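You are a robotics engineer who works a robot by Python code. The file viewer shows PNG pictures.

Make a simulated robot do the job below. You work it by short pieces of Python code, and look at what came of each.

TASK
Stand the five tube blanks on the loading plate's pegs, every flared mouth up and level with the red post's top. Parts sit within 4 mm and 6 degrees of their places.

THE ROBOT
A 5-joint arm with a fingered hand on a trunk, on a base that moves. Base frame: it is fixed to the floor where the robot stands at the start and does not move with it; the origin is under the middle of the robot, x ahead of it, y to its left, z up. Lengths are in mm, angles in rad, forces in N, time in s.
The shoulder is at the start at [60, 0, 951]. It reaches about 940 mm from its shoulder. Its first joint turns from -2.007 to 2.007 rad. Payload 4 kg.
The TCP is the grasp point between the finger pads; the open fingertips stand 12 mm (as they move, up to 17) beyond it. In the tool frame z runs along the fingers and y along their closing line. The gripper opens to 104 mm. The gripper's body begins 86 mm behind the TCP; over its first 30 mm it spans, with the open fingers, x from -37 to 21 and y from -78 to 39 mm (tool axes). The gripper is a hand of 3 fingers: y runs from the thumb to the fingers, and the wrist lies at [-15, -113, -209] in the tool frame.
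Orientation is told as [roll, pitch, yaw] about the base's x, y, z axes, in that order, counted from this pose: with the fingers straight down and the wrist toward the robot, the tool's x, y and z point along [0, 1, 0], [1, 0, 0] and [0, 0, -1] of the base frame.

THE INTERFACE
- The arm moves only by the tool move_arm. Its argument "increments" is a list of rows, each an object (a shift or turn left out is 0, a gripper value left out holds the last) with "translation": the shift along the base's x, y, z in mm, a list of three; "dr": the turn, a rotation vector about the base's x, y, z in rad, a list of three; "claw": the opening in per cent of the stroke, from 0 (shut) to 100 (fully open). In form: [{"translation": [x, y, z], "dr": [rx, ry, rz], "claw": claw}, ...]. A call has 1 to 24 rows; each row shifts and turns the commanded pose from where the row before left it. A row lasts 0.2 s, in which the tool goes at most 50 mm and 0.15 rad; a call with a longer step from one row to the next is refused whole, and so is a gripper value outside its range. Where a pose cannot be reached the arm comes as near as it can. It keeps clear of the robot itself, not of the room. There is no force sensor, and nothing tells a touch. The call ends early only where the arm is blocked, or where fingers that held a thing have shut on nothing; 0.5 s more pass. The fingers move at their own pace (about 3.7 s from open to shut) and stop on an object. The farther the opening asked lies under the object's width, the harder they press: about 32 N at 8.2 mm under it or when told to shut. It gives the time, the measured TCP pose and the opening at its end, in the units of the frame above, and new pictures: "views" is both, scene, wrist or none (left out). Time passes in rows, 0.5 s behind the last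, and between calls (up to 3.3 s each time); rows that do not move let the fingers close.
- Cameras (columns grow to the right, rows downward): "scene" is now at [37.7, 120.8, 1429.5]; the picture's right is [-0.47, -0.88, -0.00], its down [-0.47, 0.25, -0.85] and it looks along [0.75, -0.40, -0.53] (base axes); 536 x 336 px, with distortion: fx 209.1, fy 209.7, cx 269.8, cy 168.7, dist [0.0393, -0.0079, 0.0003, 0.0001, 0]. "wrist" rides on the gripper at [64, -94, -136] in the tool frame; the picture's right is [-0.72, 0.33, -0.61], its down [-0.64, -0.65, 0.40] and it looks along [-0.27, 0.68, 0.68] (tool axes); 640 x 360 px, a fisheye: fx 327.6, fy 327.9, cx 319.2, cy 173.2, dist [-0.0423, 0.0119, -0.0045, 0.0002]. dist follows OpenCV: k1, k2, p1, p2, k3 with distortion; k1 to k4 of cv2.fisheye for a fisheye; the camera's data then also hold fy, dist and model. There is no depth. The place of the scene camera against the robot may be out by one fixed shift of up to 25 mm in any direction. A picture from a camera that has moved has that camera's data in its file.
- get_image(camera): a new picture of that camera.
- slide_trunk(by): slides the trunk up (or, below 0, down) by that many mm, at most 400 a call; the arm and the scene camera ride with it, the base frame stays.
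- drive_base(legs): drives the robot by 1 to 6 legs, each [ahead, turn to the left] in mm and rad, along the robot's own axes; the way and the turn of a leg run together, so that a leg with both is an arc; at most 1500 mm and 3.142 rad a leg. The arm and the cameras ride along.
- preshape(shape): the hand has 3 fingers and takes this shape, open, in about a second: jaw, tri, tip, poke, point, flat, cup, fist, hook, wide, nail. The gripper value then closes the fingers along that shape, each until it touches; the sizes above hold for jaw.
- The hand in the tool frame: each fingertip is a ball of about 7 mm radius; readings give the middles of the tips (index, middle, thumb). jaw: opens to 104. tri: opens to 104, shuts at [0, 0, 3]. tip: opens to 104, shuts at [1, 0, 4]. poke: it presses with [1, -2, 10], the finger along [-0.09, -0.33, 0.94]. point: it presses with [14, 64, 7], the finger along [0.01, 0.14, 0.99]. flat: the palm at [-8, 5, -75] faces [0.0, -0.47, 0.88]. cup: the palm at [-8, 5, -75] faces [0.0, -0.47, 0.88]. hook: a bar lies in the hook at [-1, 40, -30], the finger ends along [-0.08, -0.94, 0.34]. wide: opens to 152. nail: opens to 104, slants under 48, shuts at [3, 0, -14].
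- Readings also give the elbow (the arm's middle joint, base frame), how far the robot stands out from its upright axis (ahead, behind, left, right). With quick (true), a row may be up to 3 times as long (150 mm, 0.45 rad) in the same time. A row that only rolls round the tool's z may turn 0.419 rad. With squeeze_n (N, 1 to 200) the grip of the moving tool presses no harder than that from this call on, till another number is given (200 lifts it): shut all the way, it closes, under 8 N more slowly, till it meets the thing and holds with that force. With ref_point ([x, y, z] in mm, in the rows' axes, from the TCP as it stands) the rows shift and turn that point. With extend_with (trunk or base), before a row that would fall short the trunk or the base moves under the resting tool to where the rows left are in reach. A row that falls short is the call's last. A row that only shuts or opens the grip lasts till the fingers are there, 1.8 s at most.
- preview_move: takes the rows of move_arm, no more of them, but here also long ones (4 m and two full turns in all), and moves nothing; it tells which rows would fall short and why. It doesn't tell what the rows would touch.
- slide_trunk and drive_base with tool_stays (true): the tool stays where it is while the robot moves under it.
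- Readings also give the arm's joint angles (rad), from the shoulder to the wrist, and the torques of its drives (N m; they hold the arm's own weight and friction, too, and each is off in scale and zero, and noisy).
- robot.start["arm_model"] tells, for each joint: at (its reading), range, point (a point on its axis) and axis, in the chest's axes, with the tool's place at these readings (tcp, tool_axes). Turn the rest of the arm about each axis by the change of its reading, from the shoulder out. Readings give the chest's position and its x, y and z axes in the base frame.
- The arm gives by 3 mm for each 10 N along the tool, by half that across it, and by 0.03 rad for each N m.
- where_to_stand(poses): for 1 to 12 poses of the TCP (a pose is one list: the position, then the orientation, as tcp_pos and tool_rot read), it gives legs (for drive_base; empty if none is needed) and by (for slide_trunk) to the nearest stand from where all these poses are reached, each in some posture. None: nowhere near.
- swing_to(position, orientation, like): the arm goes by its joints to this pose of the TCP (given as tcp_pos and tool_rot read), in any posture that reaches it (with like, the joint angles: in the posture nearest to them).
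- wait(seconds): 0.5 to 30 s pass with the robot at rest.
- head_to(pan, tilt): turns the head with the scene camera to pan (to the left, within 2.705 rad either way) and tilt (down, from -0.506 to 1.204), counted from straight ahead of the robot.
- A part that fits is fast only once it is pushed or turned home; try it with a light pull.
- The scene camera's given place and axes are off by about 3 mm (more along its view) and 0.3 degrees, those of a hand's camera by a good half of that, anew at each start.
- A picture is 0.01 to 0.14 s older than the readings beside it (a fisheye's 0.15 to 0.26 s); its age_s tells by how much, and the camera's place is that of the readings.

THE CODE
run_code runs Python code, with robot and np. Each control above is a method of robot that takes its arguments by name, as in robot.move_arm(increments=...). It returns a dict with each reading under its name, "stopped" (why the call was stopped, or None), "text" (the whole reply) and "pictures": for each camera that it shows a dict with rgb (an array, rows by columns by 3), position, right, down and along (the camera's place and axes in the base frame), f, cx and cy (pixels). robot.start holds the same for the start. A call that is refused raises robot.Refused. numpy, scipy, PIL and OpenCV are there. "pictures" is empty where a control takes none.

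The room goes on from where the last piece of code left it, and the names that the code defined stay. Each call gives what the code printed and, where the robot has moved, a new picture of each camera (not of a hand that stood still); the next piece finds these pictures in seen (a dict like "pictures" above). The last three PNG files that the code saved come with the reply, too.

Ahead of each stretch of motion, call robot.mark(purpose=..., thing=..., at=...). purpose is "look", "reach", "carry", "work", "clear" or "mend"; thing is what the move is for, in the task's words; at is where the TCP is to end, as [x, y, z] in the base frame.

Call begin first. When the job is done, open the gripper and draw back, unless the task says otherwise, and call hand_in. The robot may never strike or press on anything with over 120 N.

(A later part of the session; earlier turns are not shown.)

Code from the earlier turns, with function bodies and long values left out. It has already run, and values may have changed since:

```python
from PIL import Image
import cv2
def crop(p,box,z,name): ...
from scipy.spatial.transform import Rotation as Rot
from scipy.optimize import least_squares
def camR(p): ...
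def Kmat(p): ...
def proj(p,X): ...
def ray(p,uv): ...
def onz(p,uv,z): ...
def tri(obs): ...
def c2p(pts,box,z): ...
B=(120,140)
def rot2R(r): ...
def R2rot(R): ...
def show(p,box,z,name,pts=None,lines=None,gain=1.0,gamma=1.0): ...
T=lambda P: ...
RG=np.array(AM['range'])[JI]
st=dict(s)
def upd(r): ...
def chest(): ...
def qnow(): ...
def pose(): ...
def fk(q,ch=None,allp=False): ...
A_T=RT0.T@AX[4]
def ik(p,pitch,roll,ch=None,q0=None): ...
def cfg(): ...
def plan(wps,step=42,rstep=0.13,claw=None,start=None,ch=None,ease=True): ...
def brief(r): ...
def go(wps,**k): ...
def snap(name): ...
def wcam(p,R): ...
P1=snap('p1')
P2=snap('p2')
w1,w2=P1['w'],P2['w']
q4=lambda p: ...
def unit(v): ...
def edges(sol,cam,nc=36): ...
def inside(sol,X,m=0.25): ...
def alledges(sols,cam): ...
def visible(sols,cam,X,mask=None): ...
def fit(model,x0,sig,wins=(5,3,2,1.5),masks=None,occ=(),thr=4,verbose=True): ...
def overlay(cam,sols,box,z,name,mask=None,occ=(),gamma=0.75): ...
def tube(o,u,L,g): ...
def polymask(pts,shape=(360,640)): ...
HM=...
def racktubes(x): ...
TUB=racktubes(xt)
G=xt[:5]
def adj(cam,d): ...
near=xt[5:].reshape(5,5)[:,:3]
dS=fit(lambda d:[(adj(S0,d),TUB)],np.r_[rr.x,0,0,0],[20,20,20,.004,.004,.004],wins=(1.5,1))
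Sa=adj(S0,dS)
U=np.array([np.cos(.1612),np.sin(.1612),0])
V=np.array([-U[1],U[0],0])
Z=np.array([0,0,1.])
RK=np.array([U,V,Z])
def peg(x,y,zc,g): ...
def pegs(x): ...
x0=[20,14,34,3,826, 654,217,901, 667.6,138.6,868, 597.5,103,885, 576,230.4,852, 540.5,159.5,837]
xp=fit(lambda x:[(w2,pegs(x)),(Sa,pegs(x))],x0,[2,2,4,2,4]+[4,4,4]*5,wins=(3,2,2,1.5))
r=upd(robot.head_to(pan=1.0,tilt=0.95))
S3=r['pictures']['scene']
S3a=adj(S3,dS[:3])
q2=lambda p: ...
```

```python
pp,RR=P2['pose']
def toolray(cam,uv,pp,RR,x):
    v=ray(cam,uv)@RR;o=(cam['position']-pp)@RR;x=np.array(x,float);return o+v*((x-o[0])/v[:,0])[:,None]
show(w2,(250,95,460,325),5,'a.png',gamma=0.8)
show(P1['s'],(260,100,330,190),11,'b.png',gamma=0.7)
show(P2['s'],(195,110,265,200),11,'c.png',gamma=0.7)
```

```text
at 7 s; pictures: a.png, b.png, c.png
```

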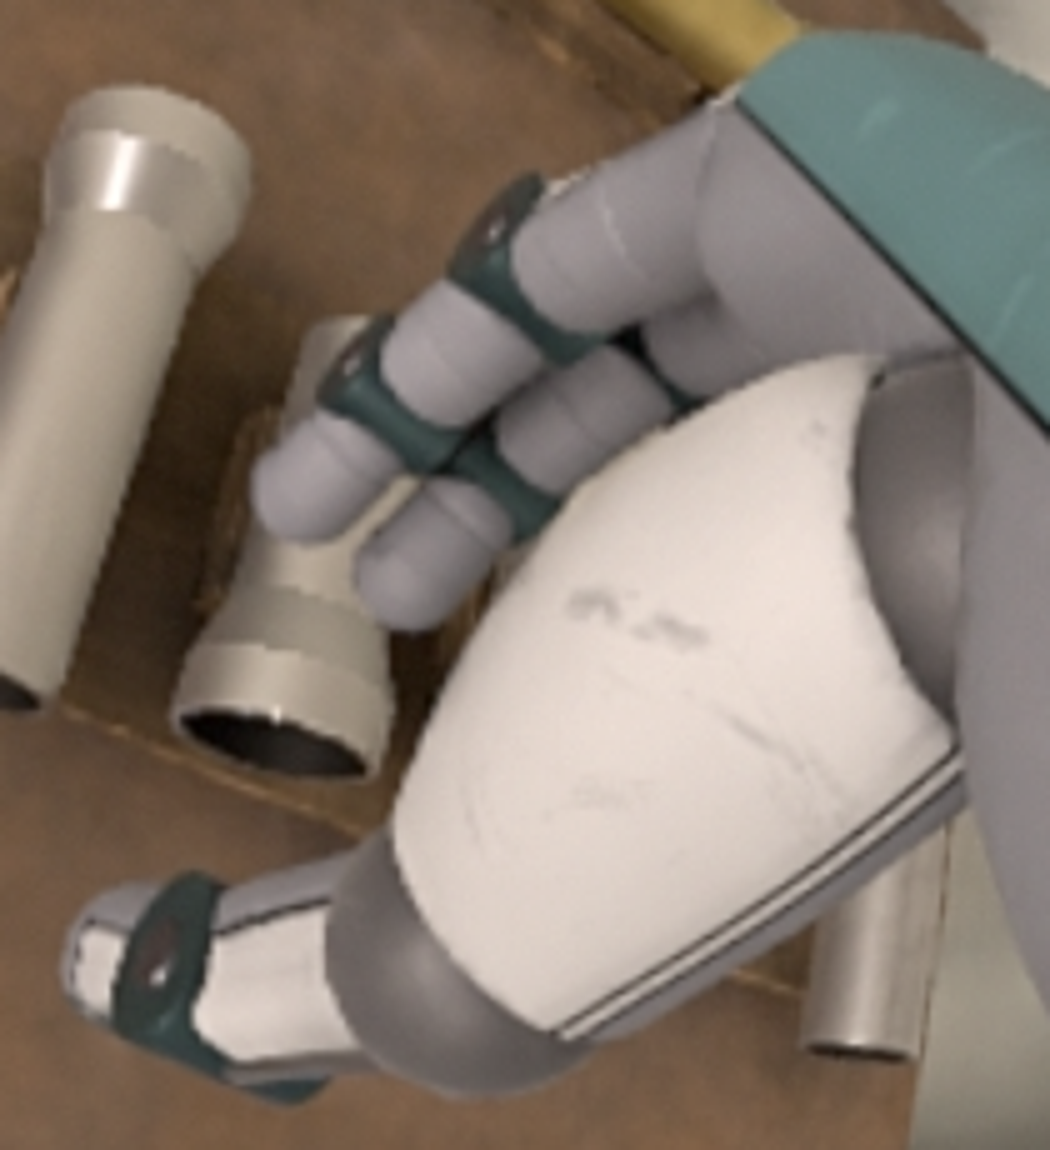

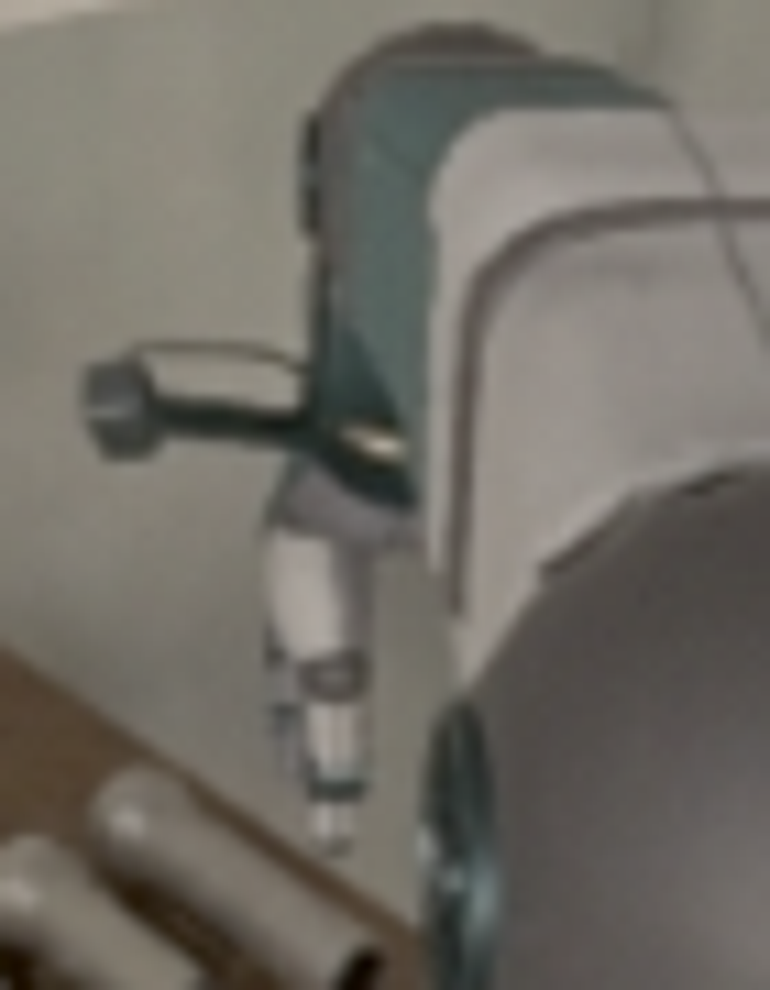

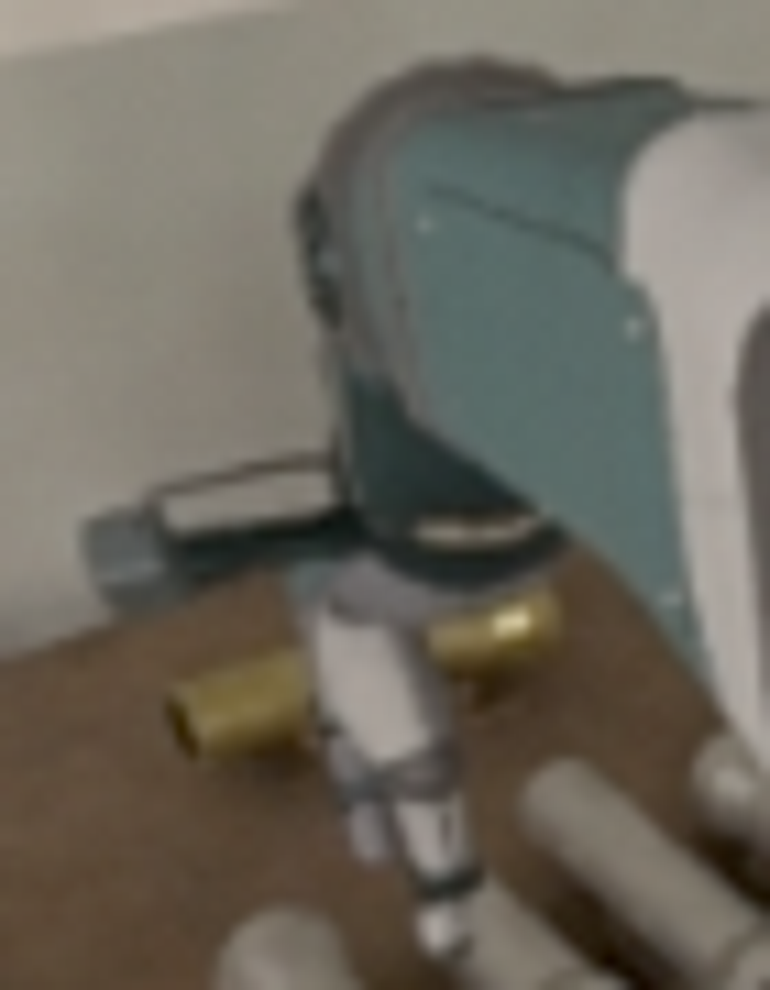

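```python
h5=lambda p:c2p(p,(250,95),5)
print('idx tip',toolray(w2,h5([(302,492)]),pp,RR,5.9),'mid tip',toolray(w2,h5([(405,583)]),pp,RR,-11.6))
for x in(13,14.5,16): print(x,'DIP cap',toolray(w2,h5([(352,368)]),pp,RR,x),'PIP cap',toolray(w2,h5([(495,228)]),pp,RR,x+2))
print('DIP c',toolray(w2,h5([(398,400)]),pp,RR,6.5),'PIP c',toolray(w2,h5([(545,268)]),pp,RR,7.3),'MCP',toolray(w2,h5([(800,150)]),pp,RR,8.5))
print('mDIP',toolray(w2,h5([(515,485)]),pp,RR,-11.8),'mPIP',toolray(w2,h5([(655,360)]),pp,RR,-12))
s1=adj(P1['s'],dS);s2=adj(P2['s'],dS)
for n,a_,b_,c_ in [('thumb IP',(225,985),(333,790),(447,880)),('thumb MCP',(465,950),(333,668),(415,760)),('thumb base',(920,540),(325,530),(380,615))]:
    X,e=tri([(w2,h5(a_)),(s2,c2p(c_,(195,110),11))]);X1,e1=tri([(w1,h5(a_)),(s1,c2p(b_,(260,100),11))])
    print(n,(X-pp)@RR,e,(X1-P1['pose'][0])@P1['pose'][1],e1)
print('thumb IP cap',toolray(w2,h5([(160,965)]),pp,RR,11))
print('cam px',(proj(s1,w1['position'])-(260,100)+.5)*11, np.linalg.norm(w1['position']-s1['position'])/209/11)
print('thumb tip px',(proj(s1,P1['pose'][0]+P1['pose'][1]@[0.1,-32.3,2.7])-(260,100)+.5)*11)
```

```text
idx tip [[ 5.9   31.603  6.524]] mid tip [[-11.6    30.857   6.088]]
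13 DIP cap [[13.    38.438 -7.958]] PIP cap [[ 15.     44.444 -32.446]]
14.5 DIP cap [[ 14.5    34.469 -11.8  ]] PIP cap [[ 16.5    40.122 -35.681]]
16 DIP cap [[ 16.     30.501 -15.642]] PIP cap [[ 18.     35.8   -38.916]]
DIP c [[ 6.5   38.396 -9.13 ]] PIP c [[  7.3    45.862 -32.216]] MCP [[  8.5    32.785 -72.205]]
mDIP [[-11.8    39.974 -10.173]] mPIP [[-12.     50.668 -30.318]]
thumb IP [  0.609 -37.419 -13.801] [[-2.0, -0.6], [0.2, -0.2]] [  0.703 -35.767  -9.956] [[-4.0, -1.3], [0.5, -0.3]]
thumb MCP [  6.056 -44.52  -55.032] [[-1.4, -0.2], [0.1, -0.1]] [  4.216 -42.164 -51.597] [[-0.6, -0.1], [0.0, -0.0]]
thumb base [  6.102 -22.799 -88.763] [[-0.1, 0.0], [0.0, -0.0]] [  6.7   -22.766 -89.608] [[2.4, -0.3], [-0.1, 0.2]]
thumb IP cap [[ 11.    -43.665 -24.069]]
cam px [[146.164 431.515]] 0.27901652917354375
thumb tip px [[338.303 820.814]]
at 7 s; pictures: none, as the robot has not moved
```

```python
VS=(near@RK.T)[:,1]
def rect(cam,i,side,z,gain):
    ss=np.arange(695,605,-0.125);hh=np.arange(5,35,0.125)
    Sg,Hg=np.meshgrid(ss,hh,indexing='ij');X=np.stack([Sg,VS[i]+side*Hg,np.full_like(Sg,z)],-1).reshape(-1,3)@RK
    uv=proj(cam,X).reshape(len(ss),len(hh),2).astype(np.float32)
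    im=cv2.remap(cam['rgb'],uv[...,0],uv[...,1],cv2.INTER_CUBIC).astype(float)
    im=np.clip(im/im[:,160:].mean()*100,0,255).astype(np.uint8)
    im[::80,:,2]=255;im[:10,::40]=255
    c=RK@cam['position'];print(i+1,side,'slope',side*(c[1]-VS[i]-side*19)/(c[2]-z))
    return im
Image.fromarray(np.hstack([rect(w2,0,1,835,1),rect(w1,1,-1,835,1),rect(w1,3,1,835,1),rect(w1,0,-1,835,1),rect(w1,4,1,835,1),rect(w2,1,1,835,1)])).save('a.png')
q=qnow();p_,R_,J=fk(q,allp=True);ax=np.cross(J[2]-J[1],J[3]-J[2]);ax=unit(ax)
def circ(c,n,r):
    e1=unit(np.cross(n,[0.1,0.2,1]));e2=np.cross(n,e1);t=np.linspace(0,2*np.pi,40);return c+r*(np.outer(np.cos(t),e1)+np.outer(np.sin(t),e2))
a_=R_@A_T
show(s2,(195,105,290,200),10,'b.png',gamma=0.7,pts=J[3:],lines=[circ(J[3],unit(J[3]-s2['position']),45),circ(J[4]+70*a_,a_,35)])
```

```text
1 1 slope 0.22513086637269306
2 -1 slope 0.0891643914988455
4 1 slope 0.22729616930732255
1 -1 slope 0.306495714627955
5 1 slope 0.4439196318788864
2 1 slope 0.44445102142693477
at 7 s; pictures: a.png, b.png
```

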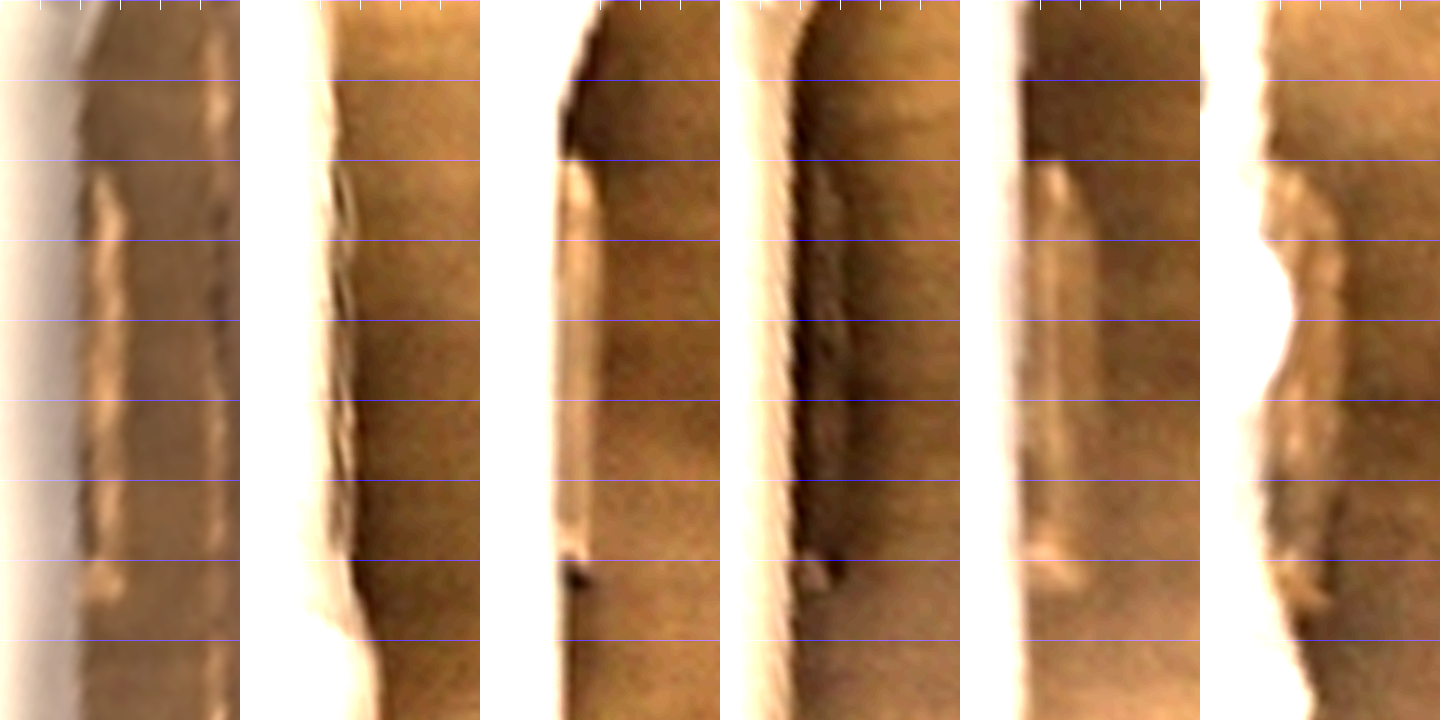

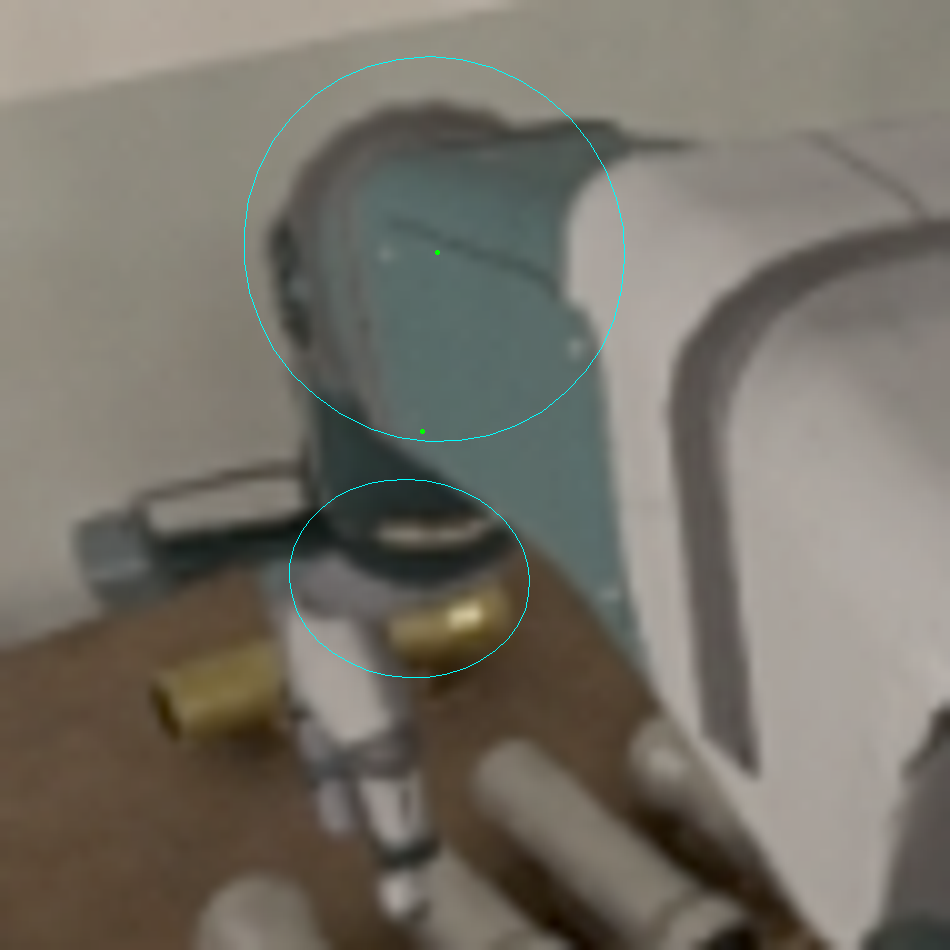

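```python
TH=0.1612;ZT=816.
PEG={k:xp[5+3*i:8+3*i].copy() for i,k in enumerate('ABCDE')}
LEN=[t['L'] for t in TUB];DEST=['B','A','E','C','D']
POST=np.array([720.,188.])
def caps(g):
    e=g/2+7;k=g-47.3
    ch=[[(6,e,4,7),(6.5,38+.45*k,-10,8),(7.3,44+.36*k,-33,9),(8.5,28,-72,11)],
        [(-11.6,e,4,7),(-12,40+.45*k,-10,8),(-12,49+.36*k,-31,9),(-14,31,-72,12)],
        [(0,-e-1.5,3,7),(1,-38-.47*k,-15,9),(5,-43-.25*k,-53,11),(6,-23,-89,15)],
        [(8,25,-75,15),(5,-40,-115,17)],[(-14,25,-75,14),(-20,-40,-115,17)],
        [(-15,-41,-113,30),(-15,-71,-153,33),(-15,-113.5,-209.2,39)],
        [(-15,-71,-153,8),(69,-100,-143,8),(69,-100,-143.1,19)]]
    P=[];N=[]
    for n,c in zip(['index','middle','thumb','palm','palm','wrist','cam'],ch):
        for a,b in zip(c,c[1:]):
            m=max(2,int(np.linalg.norm(np.subtract(a,b))/3));P.append(np.linspace(a,b,m));N+=[n]*m
    return np.vstack(P),N
def sd_rev(so,X):
    d=X-so['o'];sx=d@so['u'];r=np.linalg.norm(d-sx[:,None]*so['u'],axis=1);P=np.array(so['prof'])
    Q=np.vstack([[P[0,0],0],P,[P[-1,0],0]]);p=np.c_[sx,r];best=np.full(len(X),1e9)
    for a,b in zip(Q,Q[1:]):
        t=np.clip((p-a)@(b-a)/((b-a)@(b-a)),0,1);best=np.minimum(best,np.linalg.norm(p-a-t[:,None]*(b-a),axis=1))
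    return np.where(r<np.interp(sx,P[:,0],P[:,1],left=-1,right=-1),-best,best)
def sd_box(lo,hi,X):
    Y=X@RK.T;d=np.maximum(np.array(lo)-Y,Y-np.array(hi));return np.linalg.norm(np.maximum(d,0),axis=1)+np.minimum(d.max(1),0)
def world(onrack,placed):
    O={'table':lambda X:sd_box([450,-490,780],[1060,1500,ZT],X),'rackbase':lambda X:sd_box([588,-443,ZT],[706,-100,825],X)}
    for i in range(5):
        O['cr%d'%(i+1)]=lambda X,i=i:sd_box([622,VS[i]-17.7,820],[674,VS[i]+17.7,838],X)
    S={}
    for i in onrack:S['T%d'%(i+1)]=TUB[i]
    for i in placed:S['T%d@'%(i+1)]=tube(PEG[DEST[i]],Z,LEN[i],G)
    for k,v in PEG.items():S[k]=peg(*v,[22,15,34,3,830])
    S['post']=dict(o=np.r_[POST,0],u=Z,prof=[(820,8),(1004,8)])
    S['plate']=dict(o=np.array([608,171,0.]),u=Z,prof=[(ZT,108),(832,108)])
    for k,so in S.items():O[k]=lambda X,so=so:sd_rev(so,X)
    return O
def clear(p,R,g,O,n=4,extra=None):
    C,N=caps(g)
    if extra is not None: C=np.vstack([C,extra]);N=N+['held']*len(extra)
    X=C[:,:3]@R.T+p;out=[]
    for k,f in O.items():
        d=f(X)-C[:,3];j=d.argmin();out.append((round(float(d[j]),1),k,N[j]))
    return sorted(out)[:n]
def mkch(ss,vv,head,z=951.2):
    R=Rot.from_rotvec([0,0,head+TH]).as_matrix();return (np.array([ss,vv,z])@RK-R@[60,0,0],R)
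GP=np.array([-1.5,-0.5,2.5])
def grasp(i,dm,theta,ch=None,gp=GP):
    t=TUB[i];c=t['o']+t['u']*(t['L']-dm);y=-V*np.cos(theta)-Z*np.sin(theta);cp,cR=ch or chest();l=cR.T@(c-cp)
    def f(q):
        p,R=fk(q,ch);return np.r_[p+R@gp-c,(R[:,1]-y)*300]
    r=least_squares(f,[-np.arctan2(l[1],l[0]-60),0.9,1.0,0.5,0.5],bounds=([-3,-1,.214,-3,-3.1],[3,3,3,3,3.1]));q=r.x;p,R=fk(q,ch)
    return dict(q=q,p=p,R=R,err=np.linalg.norm(r.fun),ut=R.T@t['u'],ot=gp-R.T@t['u']*(t['L']-dm))
def place(ut,ot,tgt,ch=None,up=Z):
    cp,cR=ch or chest();l=cR.T@(tgt-cp)
    def f(q):
        p,R=fk(q,ch);return np.r_[p+R@ot-tgt,(R@ut-up)*300]
    r=least_squares(f,[-np.arctan2(l[1],l[0]-60),0.4,2.2,-1,1.57*np.sign(ut[0])]);q=r.x;p,R=fk(q,ch)
    return dict(q=q,p=p,R=R,err=np.linalg.norm(r.fun))
def tocfg(g): return np.r_[g['p'],g['q'][1:4].sum(),g['q'][4]]
def ev(i,dm,th,chp,chq,onrack,placed):
    g=grasp(i,dm,np.radians(th),chp);print('T%d pick q'%(i+1),g['q'],'err %.1f'%g['err'],'ut',g['ut'],clear(g['p'],g['R'],46,world(onrack,placed)))
    h=place(g['ut'],g['ot'],PEG[DEST[i]],chq);print('   place q',h['q'],'pitch %.0f'%np.degrees(h['q'][1:4].sum()-np.pi/2),clear(h['p'],h['R'],44,world(onrack,placed)))
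print(RG.T)
Lc=mkch(235,450,0);Np=mkch(235,520,0);Mc=mkch(235,300,0);Nc=mkch(235,700,0)
ev(1,46,-4,Lc,Lc,[0,2,3,4],[])
ev(0,39,12,Lc,Lc,[2,3,4],[1])
ev(3,39,-3,Lc,Lc,[2,4],[0,1])
ev(2,60,0,Np,Np,[4],[0,1,3])
ev(4,45,10,Mc,Nc,[],[0,1,2,3])
```

```text
[[-1.955 -0.314  0.035 -2.007 -3.002]
 [ 1.955  2.705  2.566  2.007  3.002]]
T2 pick q [1.06  0.815 1.242 0.244 0.657] err 0.0 ut [-0.89   0.001 -0.456] [(5.3, 'T3', 'middle'), (7.5, 'T1', 'thumb'), (8.6, 'cr2', 'middle'), (14.5, 'rackbase', 'middle')]
   place q [ 0.593  0.09   2.252 -0.399 -1.271] pitch 21 [(13.9, 'A', 'index'), (36.8, 'post', 'middle'), (71.9, 'D', 'thumb'), (76.6, 'B', 'thumb')]
T1 pick q [0.975 0.822 1.118 0.649 0.757] err 0.0 ut [ 0.93  -0.001  0.369] [(4.0, 'cr1', 'middle'), (7.1, 'rackbase', 'middle'), (8.2, 'cr2', 'middle'), (16.1, 'table', 'middle')]
   place q [ 0.808  0.665  2.138 -1.531  1.806] pitch -17 [(-13.0, 'C', 'palm'), (5.1, 'E', 'wrist'), (7.1, 'D', 'wrist'), (16.9, 'plate', 'wrist')]
T4 pick q [1.104 1.376 0.215 0.648 0.66 ] err 41.8 ut [ 0.876 -0.048  0.48 ] [(-21.9, 'T3', 'thumb'), (-1.1, 'cr3', 'thumb'), (0.0, 'cr4', 'middle'), (11.9, 'rackbase', 'thumb')]
   place q [ 0.928  0.684  2.214 -1.689  1.928] pitch -21 [(0.6, 'table', 'wrist'), (8.4, 'E', 'wrist'), (24.2, 'plate', 'wrist'), (28.3, 'C', 'middle')]
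T3 pick q [1.14  1.356 0.215 0.743 0.61 ] err 41.2 ut [-0.907  0.045 -0.419] [(0.1, 'cr2', 'thumb'), (5.4, 'cr3', 'middle'), (11.9, 'rackbase', 'middle'), (20.9, 'table', 'middle')]
   place q [ 0.888  0.119  2.324 -0.559 -1.263] pitch 18 [(37.4, 'T4@', 'middle'), (49.0, 'T2@', 'middle'), (49.4, 'C', 'index'), (54.6, 'D', 'index')]
T5 pick q [1.055 1.319 0.215 0.969 0.702] err 26.4 ut [ 0.92  -0.031  0.391] [(-5.8, 'cr5', 'middle'), (7.2, 'rackbase', 'middle'), (7.5, 'cr4', 'thumb'), (16.2, 'table', 'middle')]
   place q [ 1.037  0.777  1.907 -1.411  1.846] pitch -17 [(1.7, 'T3@', 'middle'), (10.6, 'table', 'wrist'), (49.2, 'D', 'middle'), (52.6, 'E', 'middle')]
at 7 s; pictures: none, as the robot has not moved
```

```python
robot.mark(purpose='look',thing='room between the chest and the table',at=st['tcp_pos'])
r=upd(robot.head_to(pan=-0.65,tilt=1.0))
S4=r['pictures']['scene'];S4a=adj(S4,dS[:3]);print(S4['position'])
ln=[onz(S3a,q2([(580,668),(655,599),(680,600),(750,665)]),z) for z in(600,700,800,900)]
show(S4a,(0,100,400,336),3,'a.png',gamma=0.7,lines=ln)
```

```text
[   6.4  122.8 1386.2]
at 9 s; pictures: scene, wrist, a.png
```

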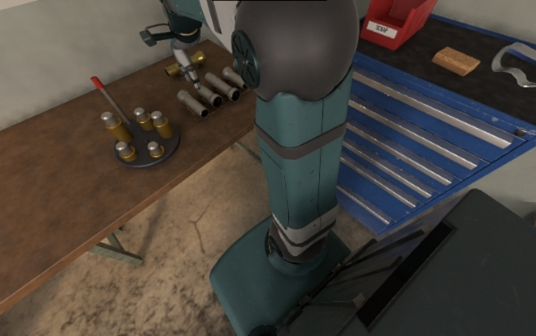

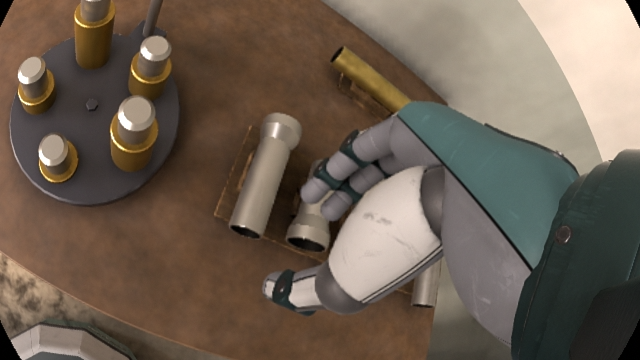

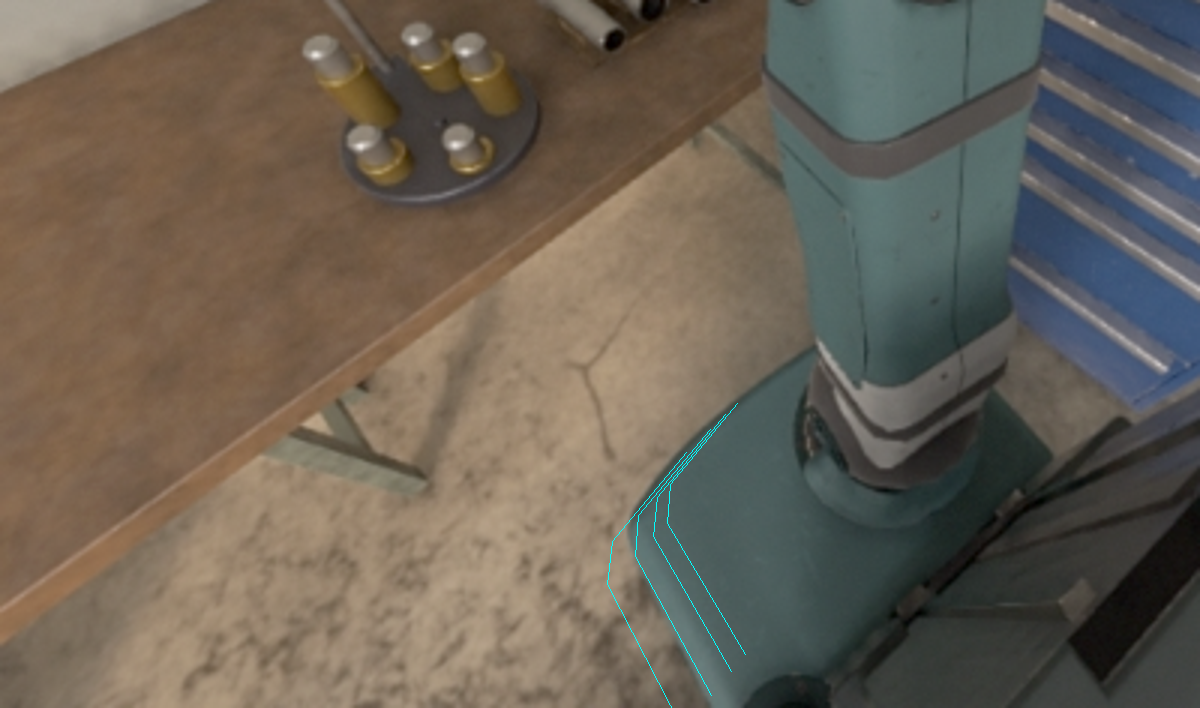

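```python
o=onz(S4a,c2p([(715,705),(665,620),(630,555),(627,525),(645,490),(690,440),(750,390),(810,350),(1000,392),(1050,455)],(0,100),3),680);print(o.round())
def grasp(i,dm,theta,ch=None,gp=GP,side=-1):
    t=TUB[i];c=t['o']+t['u']*(t['L']-dm);Vt=np.cross(Z,t['u']);Vt*=np.sign(Vt@V);y=side*Vt*np.cos(theta)-Z*np.sin(theta);cp,cR=ch or chest();l=cR.T@(c-cp)
    def f(q):
        p,R=fk(q,ch);return np.r_[p+R@gp-c,(R[:,1]-y)*300]
    r=least_squares(f,[-np.arctan2(l[1],l[0]-60),0.9,1.0]+([0.5,0.5] if side<0 else [1.8,-2.4]),bounds=([-3,-1,.214,-3,-3.1],[3,3,3,3,3.1]));q=r.x;p,R=fk(q,ch)
    return dict(q=q,p=p,R=R,err=np.linalg.norm(r.fun),ut=R.T@t['u'],ot=gp-R.T@t['u']*(t['L']-dm))
def ev(i,dm,th,chp,chq,onrack,placed,side=-1):
    g=grasp(i,dm,np.radians(th),chp,side=side);print('T%d pick q'%(i+1),g['q'],'err %.1f'%g['err'],'ut',g['ut'],clear(g['p'],g['R'],46,world(onrack,placed),3))
    h=place(g['ut'],g['ot'],PEG[DEST[i]],chq);print('   place q',h['q'],'pitch %.0f'%np.degrees(h['q'][1:4].sum()-np.pi/2),clear(h['p'],h['R'],44,world(onrack,placed),3))
for z in(1080,1150):
  for v in(120,170,220):
    print('---',z,v)
    K=mkch(285,v,0,z);L=mkch(170,380,0,z);F=mkch(20,v,0,z)
    ev(0,50,14,K,L,[1,2,3,4],[],1)
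    ev(4,45,14,K,F,[2,3],[0,1])
    ev(3,39,14,K,F,[2],[0,1,4])
    ev(2,60,12,F,F,[],[0,1,3,4])
  ev(1,46,-4,L,L,[2,3,4],[0])
```

```text
[[  -2.  223.  680.]
 [  76.  228.  680.]
 [ 141.  229.  680.]
 [ 166.  219.  680.]
 [ 183.  190.  680.]
 [ 197.  129.  680.]
 [ 202.   50.  680.]
 [ 198.  -31.  680.]
 [  35. -169.  680.]
 [ -41. -163.  680.]]
--- 1080 120
T1 pick q [ 0.534  1.515  0.523  2.248 -1.549] err 21.9 ut [-0.345 -0.058 -0.937] [(-7.4, 'cr1', 'middle'), (0.7, 'rackbase', 'middle'), (5.7, 'T2', 'thumb')]
   place q [ 0.584  0.525  1.722  0.224 -0.587] pitch 52 [(5.4, 'post', 'index'), (39.9, 'B', 'index'), (46.2, 'C', 'thumb')]
T5 pick q [0.991 0.827 1.495 0.319 0.728] err 0.0 ut [0.944 0.    0.329] [(3.7, 'cr5', 'middle'), (6.8, 'rackbase', 'middle'), (13.9, 'T4', 'thumb')]
   place q [ 0.031  1.015  2.08  -1.791  1.777] pitch -15 [(29.5, 'E', 'palm'), (30.0, 'T2@', 'middle'), (35.1, 'A', 'middle')]
T4 pick q [0.94  0.687 1.788 0.142 0.8  ] err 0.0 ut [ 0.929 -0.     0.371] [(3.7, 'cr4', 'middle'), (5.8, 'rackbase', 'middle'), (6.8, 'cr5', 'middle')]
   place q [ 0.248  1.03   2.032 -1.791  1.807] pitch -17 [(30.2, 'C', 'middle'), (38.5, 'table', 'wrist'), (52.0, 'T1@', 'middle')]
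T3 pick q [ 0.623  0.971  1.65  -0.566  1.469] err 0.0 ut [-0.435 -0.    -0.901] [(2.6, 'rackbase', 'middle'), (3.1, 'cr3', 'middle'), (7.4, 'cr4', 'middle')]
   place q [ 0.066  0.342  2.111 -0.08  -0.676] pitch 46 [(1.5, 'T5@', 'index'), (47.1, 'T4@', 'middle'), (52.4, 'T2@', 'middle')]
--- 1080 170
T1 pick q [ 0.6    1.626  0.215  2.324 -1.67 ] err 3.1 ut [-0.483 -0.008 -0.876] [(1.7, 'rackbase', 'middle'), (1.8, 'cr1', 'middle'), (10.7, 'table', 'middle')]
   place q [ 0.575  0.492  1.835  0.025 -0.748] pitch 45 [(4.0, 'post', 'index'), (40.4, 'B', 'index'), (43.4, 'C', 'thumb')]
T5 pick q [1.029 0.945 1.255 0.456 0.677] err 0.0 ut [ 0.954 -0.     0.301] [(3.8, 'cr5', 'middle'), (7.0, 'rackbase', 'middle'), (13.9, 'T4', 'thumb')]
   place q [ 0.117  0.997  2.094 -1.763  1.759] pitch -14 [(32.0, 'T2@', 'middle'), (34.0, 'E', 'palm'), (37.0, 'A', 'middle')]
T4 pick q [0.984 0.779 1.592 0.266 0.739] err 0.0 ut [ 0.942 -0.     0.335] [(3.8, 'cr4', 'middle'), (6.2, 'rackbase', 'middle'), (7.1, 'cr5', 'middle')]
   place q [ 0.329  1.013  2.016 -1.73   1.782] pitch -16 [(30.2, 'C', 'middle'), (44.6, 'table', 'wrist'), (54.9, 'T1@', 'middle')]
T3 pick q [ 0.679  0.981  1.413 -0.117  1.265] err 0.0 ut [-0.671  0.    -0.742] [(3.4, 'cr3', 'middle'), (3.9, 'rackbase', 'middle'), (7.5, 'cr4', 'middle')]
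   place q [ 0.138  0.355  2.219 -0.369 -0.984] pitch 36 [(-0.0, 'T5@', 'middle'), (52.3, 'T4@', 'middle'), (53.2, 'D', 'index')]
--- 1080 220
T1 pick q [ 0.676  1.365  0.584  1.982 -1.897] err 0.0 ut [-0.721 -0.    -0.693] [(3.0, 'cr1', 'middle'), (3.2, 'rackbase', 'middle'), (12.2, 'table', 'middle')]
   place q [ 0.558  0.478  1.994 -0.315 -1.046] pitch 34 [(3.2, 'post', 'middle'), (39.1, 'B', 'index'), (41.3, 'C', 'thumb')]
T5 pick q [1.062 1.099 0.947 0.622 0.632] err 0.0 ut [ 0.961 -0.     0.278] [(3.9, 'cr5', 'middle'), (7.3, 'rackbase', 'middle'), (13.9, 'T4', 'thumb')]
   place q [ 0.201  0.984  2.091 -1.728  1.743] pitch -13 [(34.3, 'T2@', 'middle'), (37.8, 'E', 'palm'), (39.1, 'A', 'middle')]
T4 pick q [1.024 0.888 1.37  0.396 0.686] err 0.0 ut [ 0.952 -0.     0.306] [(3.9, 'cr4', 'middle'), (6.4, 'rackbase', 'middle'), (7.3, 'cr5', 'middle')]
   place q [ 0.405  1.005  1.983 -1.664  1.762] pitch -14 [(30.2, 'C', 'middle'), (49.1, 'table', 'wrist'), (55.8, 'E', 'wrist')]
T3 pick q [0.728 1.074 1.151 0.148 1.154] err 0.0 ut [-0.76 -0.   -0.65] [(3.6, 'cr3', 'middle'), (4.6, 'rackbase', 'middle'), (7.8, 'cr4', 'middle')]
   place q [ 0.221  0.393  2.237 -0.514 -1.096] pitch 31 [(0.1, 'T5@', 'middle'), (52.5, 'T4@', 'middle'), (52.7, 'D', 'index')]
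T2 pick q [ 0.942  0.965  1.438 -0.185  0.823] err 0.0 ut [-0.81   0.    -0.586] [(3.9, 'T3', 'middle'), (8.1, 'cr2', 'middle'), (13.3, 'rackbase', 'middle')]
   place q [ 0.435  0.402  2.201 -0.545 -1.16 ] pitch 28 [(14.2, 'A', 'index'), (38.7, 'post', 'middle'), (49.8, 'T1@', 'thumb')]
--- 1150 120
T1 pick q [ 0.533  1.755  0.215  2.265 -1.583] err 22.1 ut [-0.402 -0.058 -0.914] [(-6.8, 'cr1', 'middle'), (1.0, 'rackbase', 'middle'), (7.0, 'T2', 'thumb')]
   place q [ 0.579  0.642  1.778  0.022 -0.673] pitch 50 [(3.9, 'post', 'index'), (39.5, 'B', 'index'), (45.2, 'C', 'thumb')]
T5 pick q [0.991 0.966 1.466 0.209 0.728] err 0.0 ut [0.944 0.    0.329] [(3.7, 'cr5', 'middle'), (6.8, 'rackbase', 'middle'), (13.9, 'T4', 'thumb')]
   place q [ 0.031  1.224  1.938 -1.858  1.777] pitch -15 [(29.5, 'E', 'palm'), (30.0, 'T2@', 'middle'), (35.1, 'A', 'middle')]
T4 pick q [0.94  0.842 1.758 0.016 0.8  ] err 0.0 ut [ 0.929 -0.     0.371] [(3.7, 'cr4', 'middle'), (5.8, 'rackbase', 'middle'), (6.8, 'cr5', 'middle')]
   place q [ 0.248  1.236  1.89  -1.856  1.807] pitch -17 [(30.2, 'C', 'middle'), (38.5, 'table', 'wrist'), (52.0, 'T1@', 'middle')]
T3 pick q [ 0.623  1.144  1.554 -0.645  1.469] err 0.0 ut [-0.435  0.    -0.901] [(2.6, 'rackbase', 'middle'), (3.1, 'cr3', 'middle'), (7.4, 'cr4', 'middle')]
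   place q [ 0.066  0.508  2.125 -0.259 -0.676] pitch 46 [(1.5, 'T5@', 'index'), (47.1, 'T4@', 'middle'), (52.4, 'T2@', 'middle')]
--- 1150 170
T1 pick q [ 0.602  1.703  0.215  2.173 -1.725] err 5.9 ut [-0.561 -0.014 -0.828] [(1.3, 'cr1', 'middle'), (2.2, 'rackbase', 'middle'), (11.2, 'table', 'middle')]
   place q [ 0.568  0.626  1.892 -0.213 -0.856] pitch 42 [(2.9, 'post', 'index'), (39.7, 'B', 'index'), (42.6, 'C', 'thumb')]
T5 pick q [1.029 1.075 1.225 0.356 0.677] err 0.0 ut [ 0.954 -0.     0.301] [(3.8, 'cr5', 'middle'), (7.0, 'rackbase', 'middle'), (13.9, 'T4', 'thumb')]
   place q [ 0.117  1.207  1.955 -1.834  1.759] pitch -14 [(32.0, 'T2@', 'middle'), (34.0, 'E', 'palm'), (37.0, 'A', 'middle')]
T4 pick q [0.984 0.923 1.564 0.151 0.739] err 0.0 ut [ 0.942 -0.     0.335] [(3.8, 'cr4', 'middle'), (6.2, 'rackbase', 'middle'), (7.1, 'cr5', 'middle')]
   place q [ 0.329  1.218  1.879 -1.797  1.782] pitch -16 [(30.2, 'C', 'middle'), (44.6, 'table', 'wrist'), (54.9, 'T1@', 'middle')]
T3 pick q [ 0.679  1.135  1.343 -0.201  1.265] err 0.0 ut [-0.671 -0.    -0.742] [(3.4, 'cr3', 'middle'), (3.9, 'rackbase', 'middle'), (7.5, 'cr4', 'middle')]
   place q [ 0.138  0.544  2.214 -0.552 -0.984] pitch 36 [(-0.0, 'T5@', 'middle'), (52.3, 'T4@', 'middle'), (53.2, 'D', 'index')]
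--- 1150 220
T1 pick q [ 0.676  1.578  0.363  1.99  -1.897] err 0.0 ut [-0.721 -0.    -0.693] [(3.0, 'cr1', 'middle'), (3.2, 'rackbase', 'middle'), (12.2, 'table', 'middle')]
   place q [ 0.558  0.639  1.991 -0.473 -1.046] pitch 34 [(3.2, 'post', 'middle'), (39.1, 'B', 'index'), (41.3, 'C', 'thumb')]
T5 pick q [1.062 1.226 0.909 0.534 0.632] err 0.0 ut [0.961 0.    0.278] [(3.9, 'cr5', 'middle'), (7.3, 'rackbase', 'middle'), (13.9, 'T4', 'thumb')]
   place q [ 0.201  1.194  1.955 -1.802  1.743] pitch -13 [(34.3, 'T2@', 'middle'), (37.8, 'E', 'palm'), (39.1, 'A', 'middle')]
T4 pick q [1.024 1.022 1.34  0.291 0.686] err 0.0 ut [0.952 0.    0.306] [(3.9, 'cr4', 'middle'), (6.4, 'rackbase', 'middle'), (7.3, 'cr5', 'middle')]
   place q [ 0.405  1.207  1.85  -1.733  1.762] pitch -14 [(30.2, 'C', 'middle'), (49.1, 'table', 'wrist'), (55.8, 'E', 'wrist')]
T3 pick q [0.728 1.219 1.084 0.07  1.154] err 0.0 ut [-0.76 -0.   -0.65] [(3.6, 'cr3', 'middle'), (4.6, 'rackbase', 'middle'), (7.8, 'cr4', 'middle')]
   place q [ 0.221  0.59   2.22  -0.693 -1.096] pitch 31 [(0.1, 'T5@', 'middle'), (52.5, 'T4@', 'middle'), (52.7, 'D', 'index')]
T2 pick q [ 0.942  1.119  1.37  -0.271  0.823] err 0.0 ut [-0.81   0.    -0.586] [(3.9, 'T3', 'middle'), (8.1, 'cr2', 'middle'), (13.3, 'rackbase', 'middle')]
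   place q [ 0.435  0.592  2.187 -0.721 -1.16 ] pitch 28 [(14.2, 'A', 'index'), (38.7, 'post', 'middle'), (49.8, 'T1@', 'thumb')]
at 9 s; pictures: none, as the robot has not moved
```

```python
def peg(x,y,zc,g):
    rc,rp,hp,ch,zb=g[:5];cz=g[5] if len(g)>5 else ch
    return dict(o=np.array([x,y,0.]),u=Z,prof=[(zb,rc),(zc,rc),(zc+.01,rp),(zc+hp-cz,rp),(zc+hp,rp-ch)],n=[8,0,8,0],circ=[(zb,rc),(zc,rp),(zc+hp-cz,rp),(zc+hp,rp-ch)])
def pegs(x): return [peg(*x[6+3*i:9+3*i],x[:6]) for i in range(5)]
x0=[22,15,35,3,826,4, 654,217,900, 667.6,138.6,866.5, 597.5,103,884, 576,230.4,851, 540.5,159.5,835]
xp=fit(lambda x:[(w2,pegs(x)),(Sa,pegs(x))],x0,[2,2,4,2,2,2]+[4,4,2]*5,wins=(3,2,2,1.5))
print(xp[:6],xp[6:].reshape(5,3),xp[6:].reshape(5,3)[:,2]+[LEN[i] for i in(1,0,3,4,2)])
overlay(w2,pegs(xp),(0,0,200,210),5,'a.png')
POST=onz(w2,q4([(587,128)]),xp[4])[0,:2];print(POST,onz(Sa,c2p([(280,468)],B,6),xp[4]))
for z in(995,1000,1005): print(z,(proj(Sa,np.r_[POST,z])-B+.5)*6)
PEG={k:xp[6+3*i:9+3*i].copy() for i,k in enumerate('ABCDE')}
for s_,v in((280,500),(280,520)):
    L=mkch(s_,v,0)
    ev(1,46,-4,L,L,[0,2,3,4],[])
    for th in(16,20): ev(0,38,th,L,L,[2,3,4],[1])
K=mkch(280,130,0);F=mkch(10,70,0)
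ev(4,50,16,K,F,[2,3],[0,1]);ev(3,42,16,K,F,[2],[0,1,4]);ev(2,70,14,K,F,[],[0,1,3,4])
```

```text
n [529, 558] rms 0.379
[ 21.991  15.346  41.535   3.613 834.602   4.824] [[654.642 217.993 896.936]
 [667.205 139.018 862.954]
 [596.404 102.652 880.476]
 [575.849 230.356 846.541]
 [539.994 160.225 828.24 ]] [996.246 995.955 995.489 995.168 992.937]
[722.713 188.577] [[720.523 191.634 834.602]]
995 [[211.638 258.352]]
1000 [[209.026 251.127]]
1005 [[206.391 243.848]]
T2 pick q [1.138 0.913 1.036 0.392 0.55 ] err 0.0 ut [-0.927 -0.    -0.376] [(6.0, 'T3', 'middle'), (7.7, 'T1', 'thumb'), (9.0, 'cr2', 'middle')]
   place q [ 0.712  0.117  2.303 -0.544 -1.331] pitch 17 [(13.7, 'A', 'index'), (36.6, 'post', 'middle'), (70.1, 'D', 'thumb')]
T1 pick q [1.058 1.021 0.716 0.972 0.63 ] err 0.0 ut [ 0.966 -0.     0.257] [(3.4, 'cr1', 'middle'), (6.1, 'rackbase', 'middle'), (7.1, 'cr2', 'middle')]
   place q [ 0.921  0.612  2.16  -1.408  1.729] pitch -12 [(-1.0, 'C', 'palm'), (7.8, 'D', 'wrist'), (13.1, 'T2@', 'thumb')]
T1 pick q [1.058 1.205 0.35  1.238 0.614] err 0.0 ut [ 0.978 -0.     0.21 ] [(2.6, 'cr1', 'middle'), (4.6, 'rackbase', 'middle'), (5.6, 'cr2', 'middle')]
   place q [ 0.921  0.581  2.173 -1.352  1.699] pitch -10 [(2.6, 'C', 'palm'), (12.9, 'T2@', 'thumb'), (13.2, 'D', 'wrist')]
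T2 pick q [1.148 0.991 0.887 0.467 0.536] err 0.0 ut [-0.931  0.    -0.366] [(6.0, 'T3', 'middle'), (7.7, 'T1', 'thumb'), (9.0, 'cr2', 'middle')]
   place q [ 0.739  0.154  2.262 -0.548 -1.338] pitch 17 [(13.7, 'A', 'index'), (36.1, 'post', 'middle'), (69.9, 'D', 'thumb')]
T1 pick q [1.071 1.177 0.419 1.116 0.614] err 0.0 ut [ 0.968 -0.     0.249] [(3.4, 'cr1', 'middle'), (6.2, 'rackbase', 'middle'), (7.2, 'cr2', 'middle')]
   place q [ 0.94   0.63   2.109 -1.368  1.724] pitch -11 [(0.4, 'C', 'palm'), (7.0, 'D', 'wrist'), (12.4, 'T2@', 'thumb')]
T1 pick q [1.07  1.279 0.215 1.268 0.618] err 11.4 ut [ 0.973 -0.009  0.229] [(-4.4, 'cr1', 'middle'), (3.7, 'rackbase', 'middle'), (10.3, 'cr2', 'middle')]
   place q [ 0.94   0.613  2.116 -1.338  1.719] pitch -10 [(1.7, 'C', 'palm'), (9.8, 'D', 'wrist'), (12.3, 'T2@', 'thumb')]
T5 pick q [0.999 0.681 1.335 0.672 0.709] err 0.0 ut [0.955 0.    0.297] [(3.4, 'cr5', 'middle'), (6.1, 'rackbase', 'middle'), (15.1, 'table', 'middle')]
   place q [-0.052  0.651  2.201 -1.521  1.756] pitch -14 [(26.2, 'E', 'palm'), (28.3, 'T2@', 'middle'), (32.1, 'A', 'middle')]
T4 pick q [0.946 0.501 1.648 0.518 0.782] err 0.0 ut [ 0.942 -0.     0.336] [(3.4, 'cr4', 'middle'), (5.2, 'rackbase', 'middle'), (6.2, 'cr5', 'middle')]
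   place q [ 0.164  0.653  2.193 -1.547  1.782] pitch -16 [(27.7, 'C', 'middle'), (36.0, 'table', 'wrist'), (49.6, 'T1@', 'middle')]
T3 pick q [0.907 0.3   1.983 0.316 0.846] err 0.0 ut [-0.917  0.    -0.398] [(3.6, 'cr3', 'middle'), (5.9, 'rackbase', 'middle'), (7.1, 'cr4', 'middle')]
   place q [-0.062  0.15   2.349 -0.604 -1.315] pitch 19 [(12.8, 'T5@', 'middle'), (43.3, 'D', 'index'), (49.0, 'E', 'index')]
at 9 s; pictures: a.png
```

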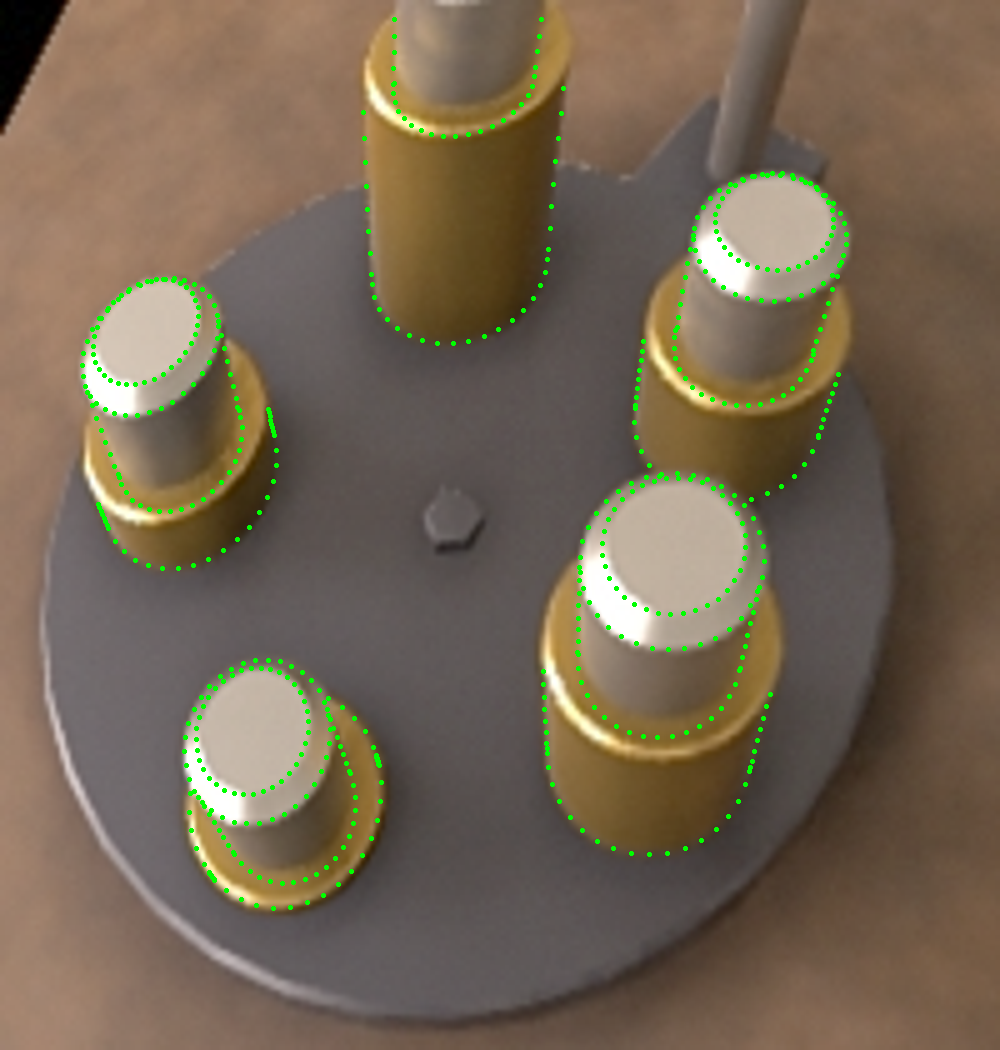

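```python
PG=np.array([22,15.2,33,3.6,834,4.8])
for k,zc in zip('ABCDE',(905,871.3,889,855.3,839)): PEG[k][2]=zc
def stand():
    cp,cR=chest();h=np.arctan2(cR[1,0],cR[0,0])-TH;return RK@cp,h,RK@(cp+cR@[60,0,0])
Rr=150;e=least_squares(lambda e:np.arctan2(497-Rr*(1-np.cos(e)),215-Rr*np.sin(e))-e,[1.4]).x[0]
d=np.hypot(497-Rr*(1-np.cos(e)),215-Rr*np.sin(e));legs=[[0,float(e+TH)],[float(d),0],[float(Rr*e),float(-e)]];print(legs)
Lc=mkch(275,497,0);at=fk(qnow(),Lc)[0]
robot.mark(purpose='reach',thing='shortest tube blank (stand for its grasp)',at=at.round().tolist())
r=upd(robot.drive_base(legs=legs));print(r['text']);print(stand())
```

```text
[[0, 1.553567993536181], [379.64983866321376, 0], [208.85519903042714, -1.392367993536181]]
clock: 19.0
tcp_pos: [694.3, 564.9, 1002.1]
tool_rot: [-0.002, 0.166, 0.049]
finger_gap: 47.3
shape: jaw
fingertips: [[5.9, 30.5, 4.1], [-11.6, 30.9, 3.9], [0.1, -32.3, 2.7]]
joint angles: [0.091, 0.099, 0.0, 1.737, 0.0, 0.827, -0.002]
joint torques: [1.23, -7.95, -0.41, -9.82, -0.06, -0.58, 0.07]
elbow: [266.8, 527.1, 1282.9]
trunk travel left (down, up): [-464.0, 526.0]
robot x, y, heading: [133.7, 514.5, 0.134]
stands out: [629.0, 286.0, 326.0, 326.0]
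chest position: [135.7, 518.1, 950.7]
chest axes: [[0.9907, 0.1359, -0.0002], [-0.1359, 0.9907, 0.0], [0.0002, 0.0001, 1.0]]
head pan, tilt: [-0.648, 1.0]
(array([217.097, 489.603, 950.7  ]), np.float64(-0.024875100204836714), array([277.077, 488.11 , 950.688]))
at 19 s; pictures: scene, wrist
```

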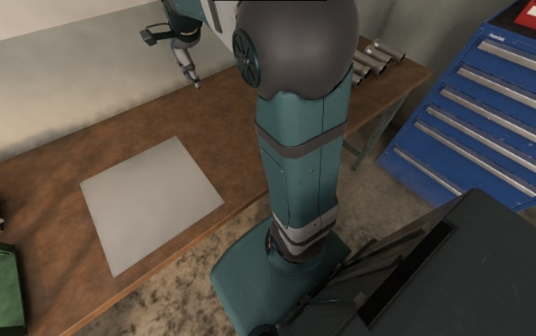

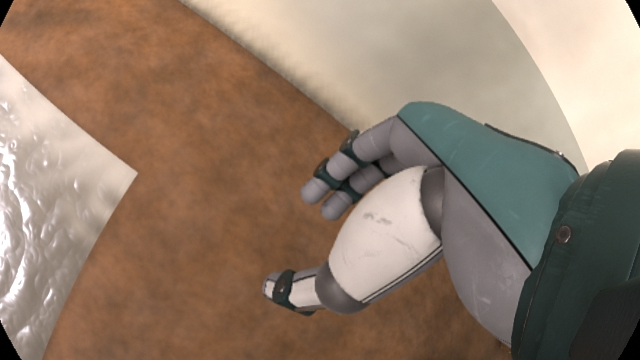

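```python
def world(onrack,placed):
    O={'table':lambda X:sd_box([450,-490,780],[1060,1500,ZT],X-OFF),'rackbase':lambda X:sd_box([588,-443,ZT],[706,-100,825],X-OFF)}
    for i in range(5):
        O['cr%d'%(i+1)]=lambda X,i=i:sd_box([622,VS[i]-17.7,820],[674,VS[i]+17.7,838],X-OFF)
    S={}
    for i in onrack:S['T%d'%(i+1)]=TUB[i]
    for i in placed:S['T%d@'%(i+1)]=tube(PEG[DEST[i]],Z,LEN[i],G)
    for k,v in PEG.items():S[k]=peg(*v,PG)
    S['post']=dict(o=np.r_[POST,0],u=Z,prof=[(820,8),(1006,8)])
    S['plate']=dict(o=np.array([608,171,0.]),u=Z,prof=[(ZT,108),(832,108)])
    for k,so in S.items():O[k]=lambda X,so=so:sd_rev(so,X)
    return O
OFF=np.zeros(3)
def checkpath(wps,g,O,extra=None,**k):
    _,path=plan(wps,step=8,rstep=0.04,ease=False,**k);best={}
    for p,R,q in path:
        for d,o,n in clear(p,R,g,O,5,extra):
            if o not in best or d<best[o][0]: best[o]=(d,o,n,p.round().tolist())
    for b in sorted(best.values())[:5]: print(b)
def sh(c,d): c=np.array(c,float);c[:3]+=d;return c
g=grasp(1,46,np.radians(-4));print(g)
cg=tocfg(g);ap=np.cross(g['R'][:,1],U);ap*=np.sign(ap[2]);print(ap)
wps=[[675,330,1075,2.55,0.2],[655,90,1070,2.43,0.43],sh(cg,65*ap)]
checkpath(wps,47,world(range(5),[]))
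```

```text
{'q': array([1.103, 0.875, 1.107, 0.355, 0.562]), 'p': array([663.303, -97.096, 853.231]), 'R': array([[ 0.906,  0.162,  0.39 ],
       [ 0.176, -0.984, -0.001],
       [ 0.384,  0.07 , -0.921]]), 'err': np.float64(0.008166330420592609), 'ut': array([-0.923, -0.   , -0.385]), 'ot': array([47.699, -0.5  , 23.023])}
[-0.011  0.069  0.998]
(42.2, 'T2', 'middle', [663.0, -93.0, 918.0])
(46.1, 'T1', 'thumb', [663.0, -93.0, 918.0])
(50.1, 'T3', 'middle', [663.0, -93.0, 918.0])
(63.0, 'post', 'index', [663.0, 212.0, 1074.0])
(67.6, 'cr2', 'middle', [663.0, -93.0, 918.0])
at 19 s; pictures: none, as the robot has not moved
```

```python
robot.mark(purpose='reach',thing='shortest tube blank',at=g['p'].round(1).tolist())
r=go(wps)
P3=snap('p3');w3=P3['w']
overlay(w3,TUB,(140,60,540,360),3,'a.png',HM)
```

```text
19 rows
{'stopped': None, 'clock': 23.3, 'tcp_pos': [663.3, -93.5, 918.6], 'tool_rot': [0.396, -0.075, -1.406], 'finger_gap': 47.3, 'fingertips': [[5.9, 30.5, 4.1], [-11.6, 30.9, 3.9], [0.1, -32.3, 2.7]], 'joint angles': [1.101, 0.799, 0.0, 1.056, 0.0, 0.476, 0.56], 'joint torques': [1.81, -15.52, -0.21, -9.74, -0.05, -0.87, 0.04], 'chest position': [135.4, 518.1, 950.7]}
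cfg [663.3   -93.5   918.6     2.331   0.56 ]
at 23 s; pictures: scene, wrist, a.png
```

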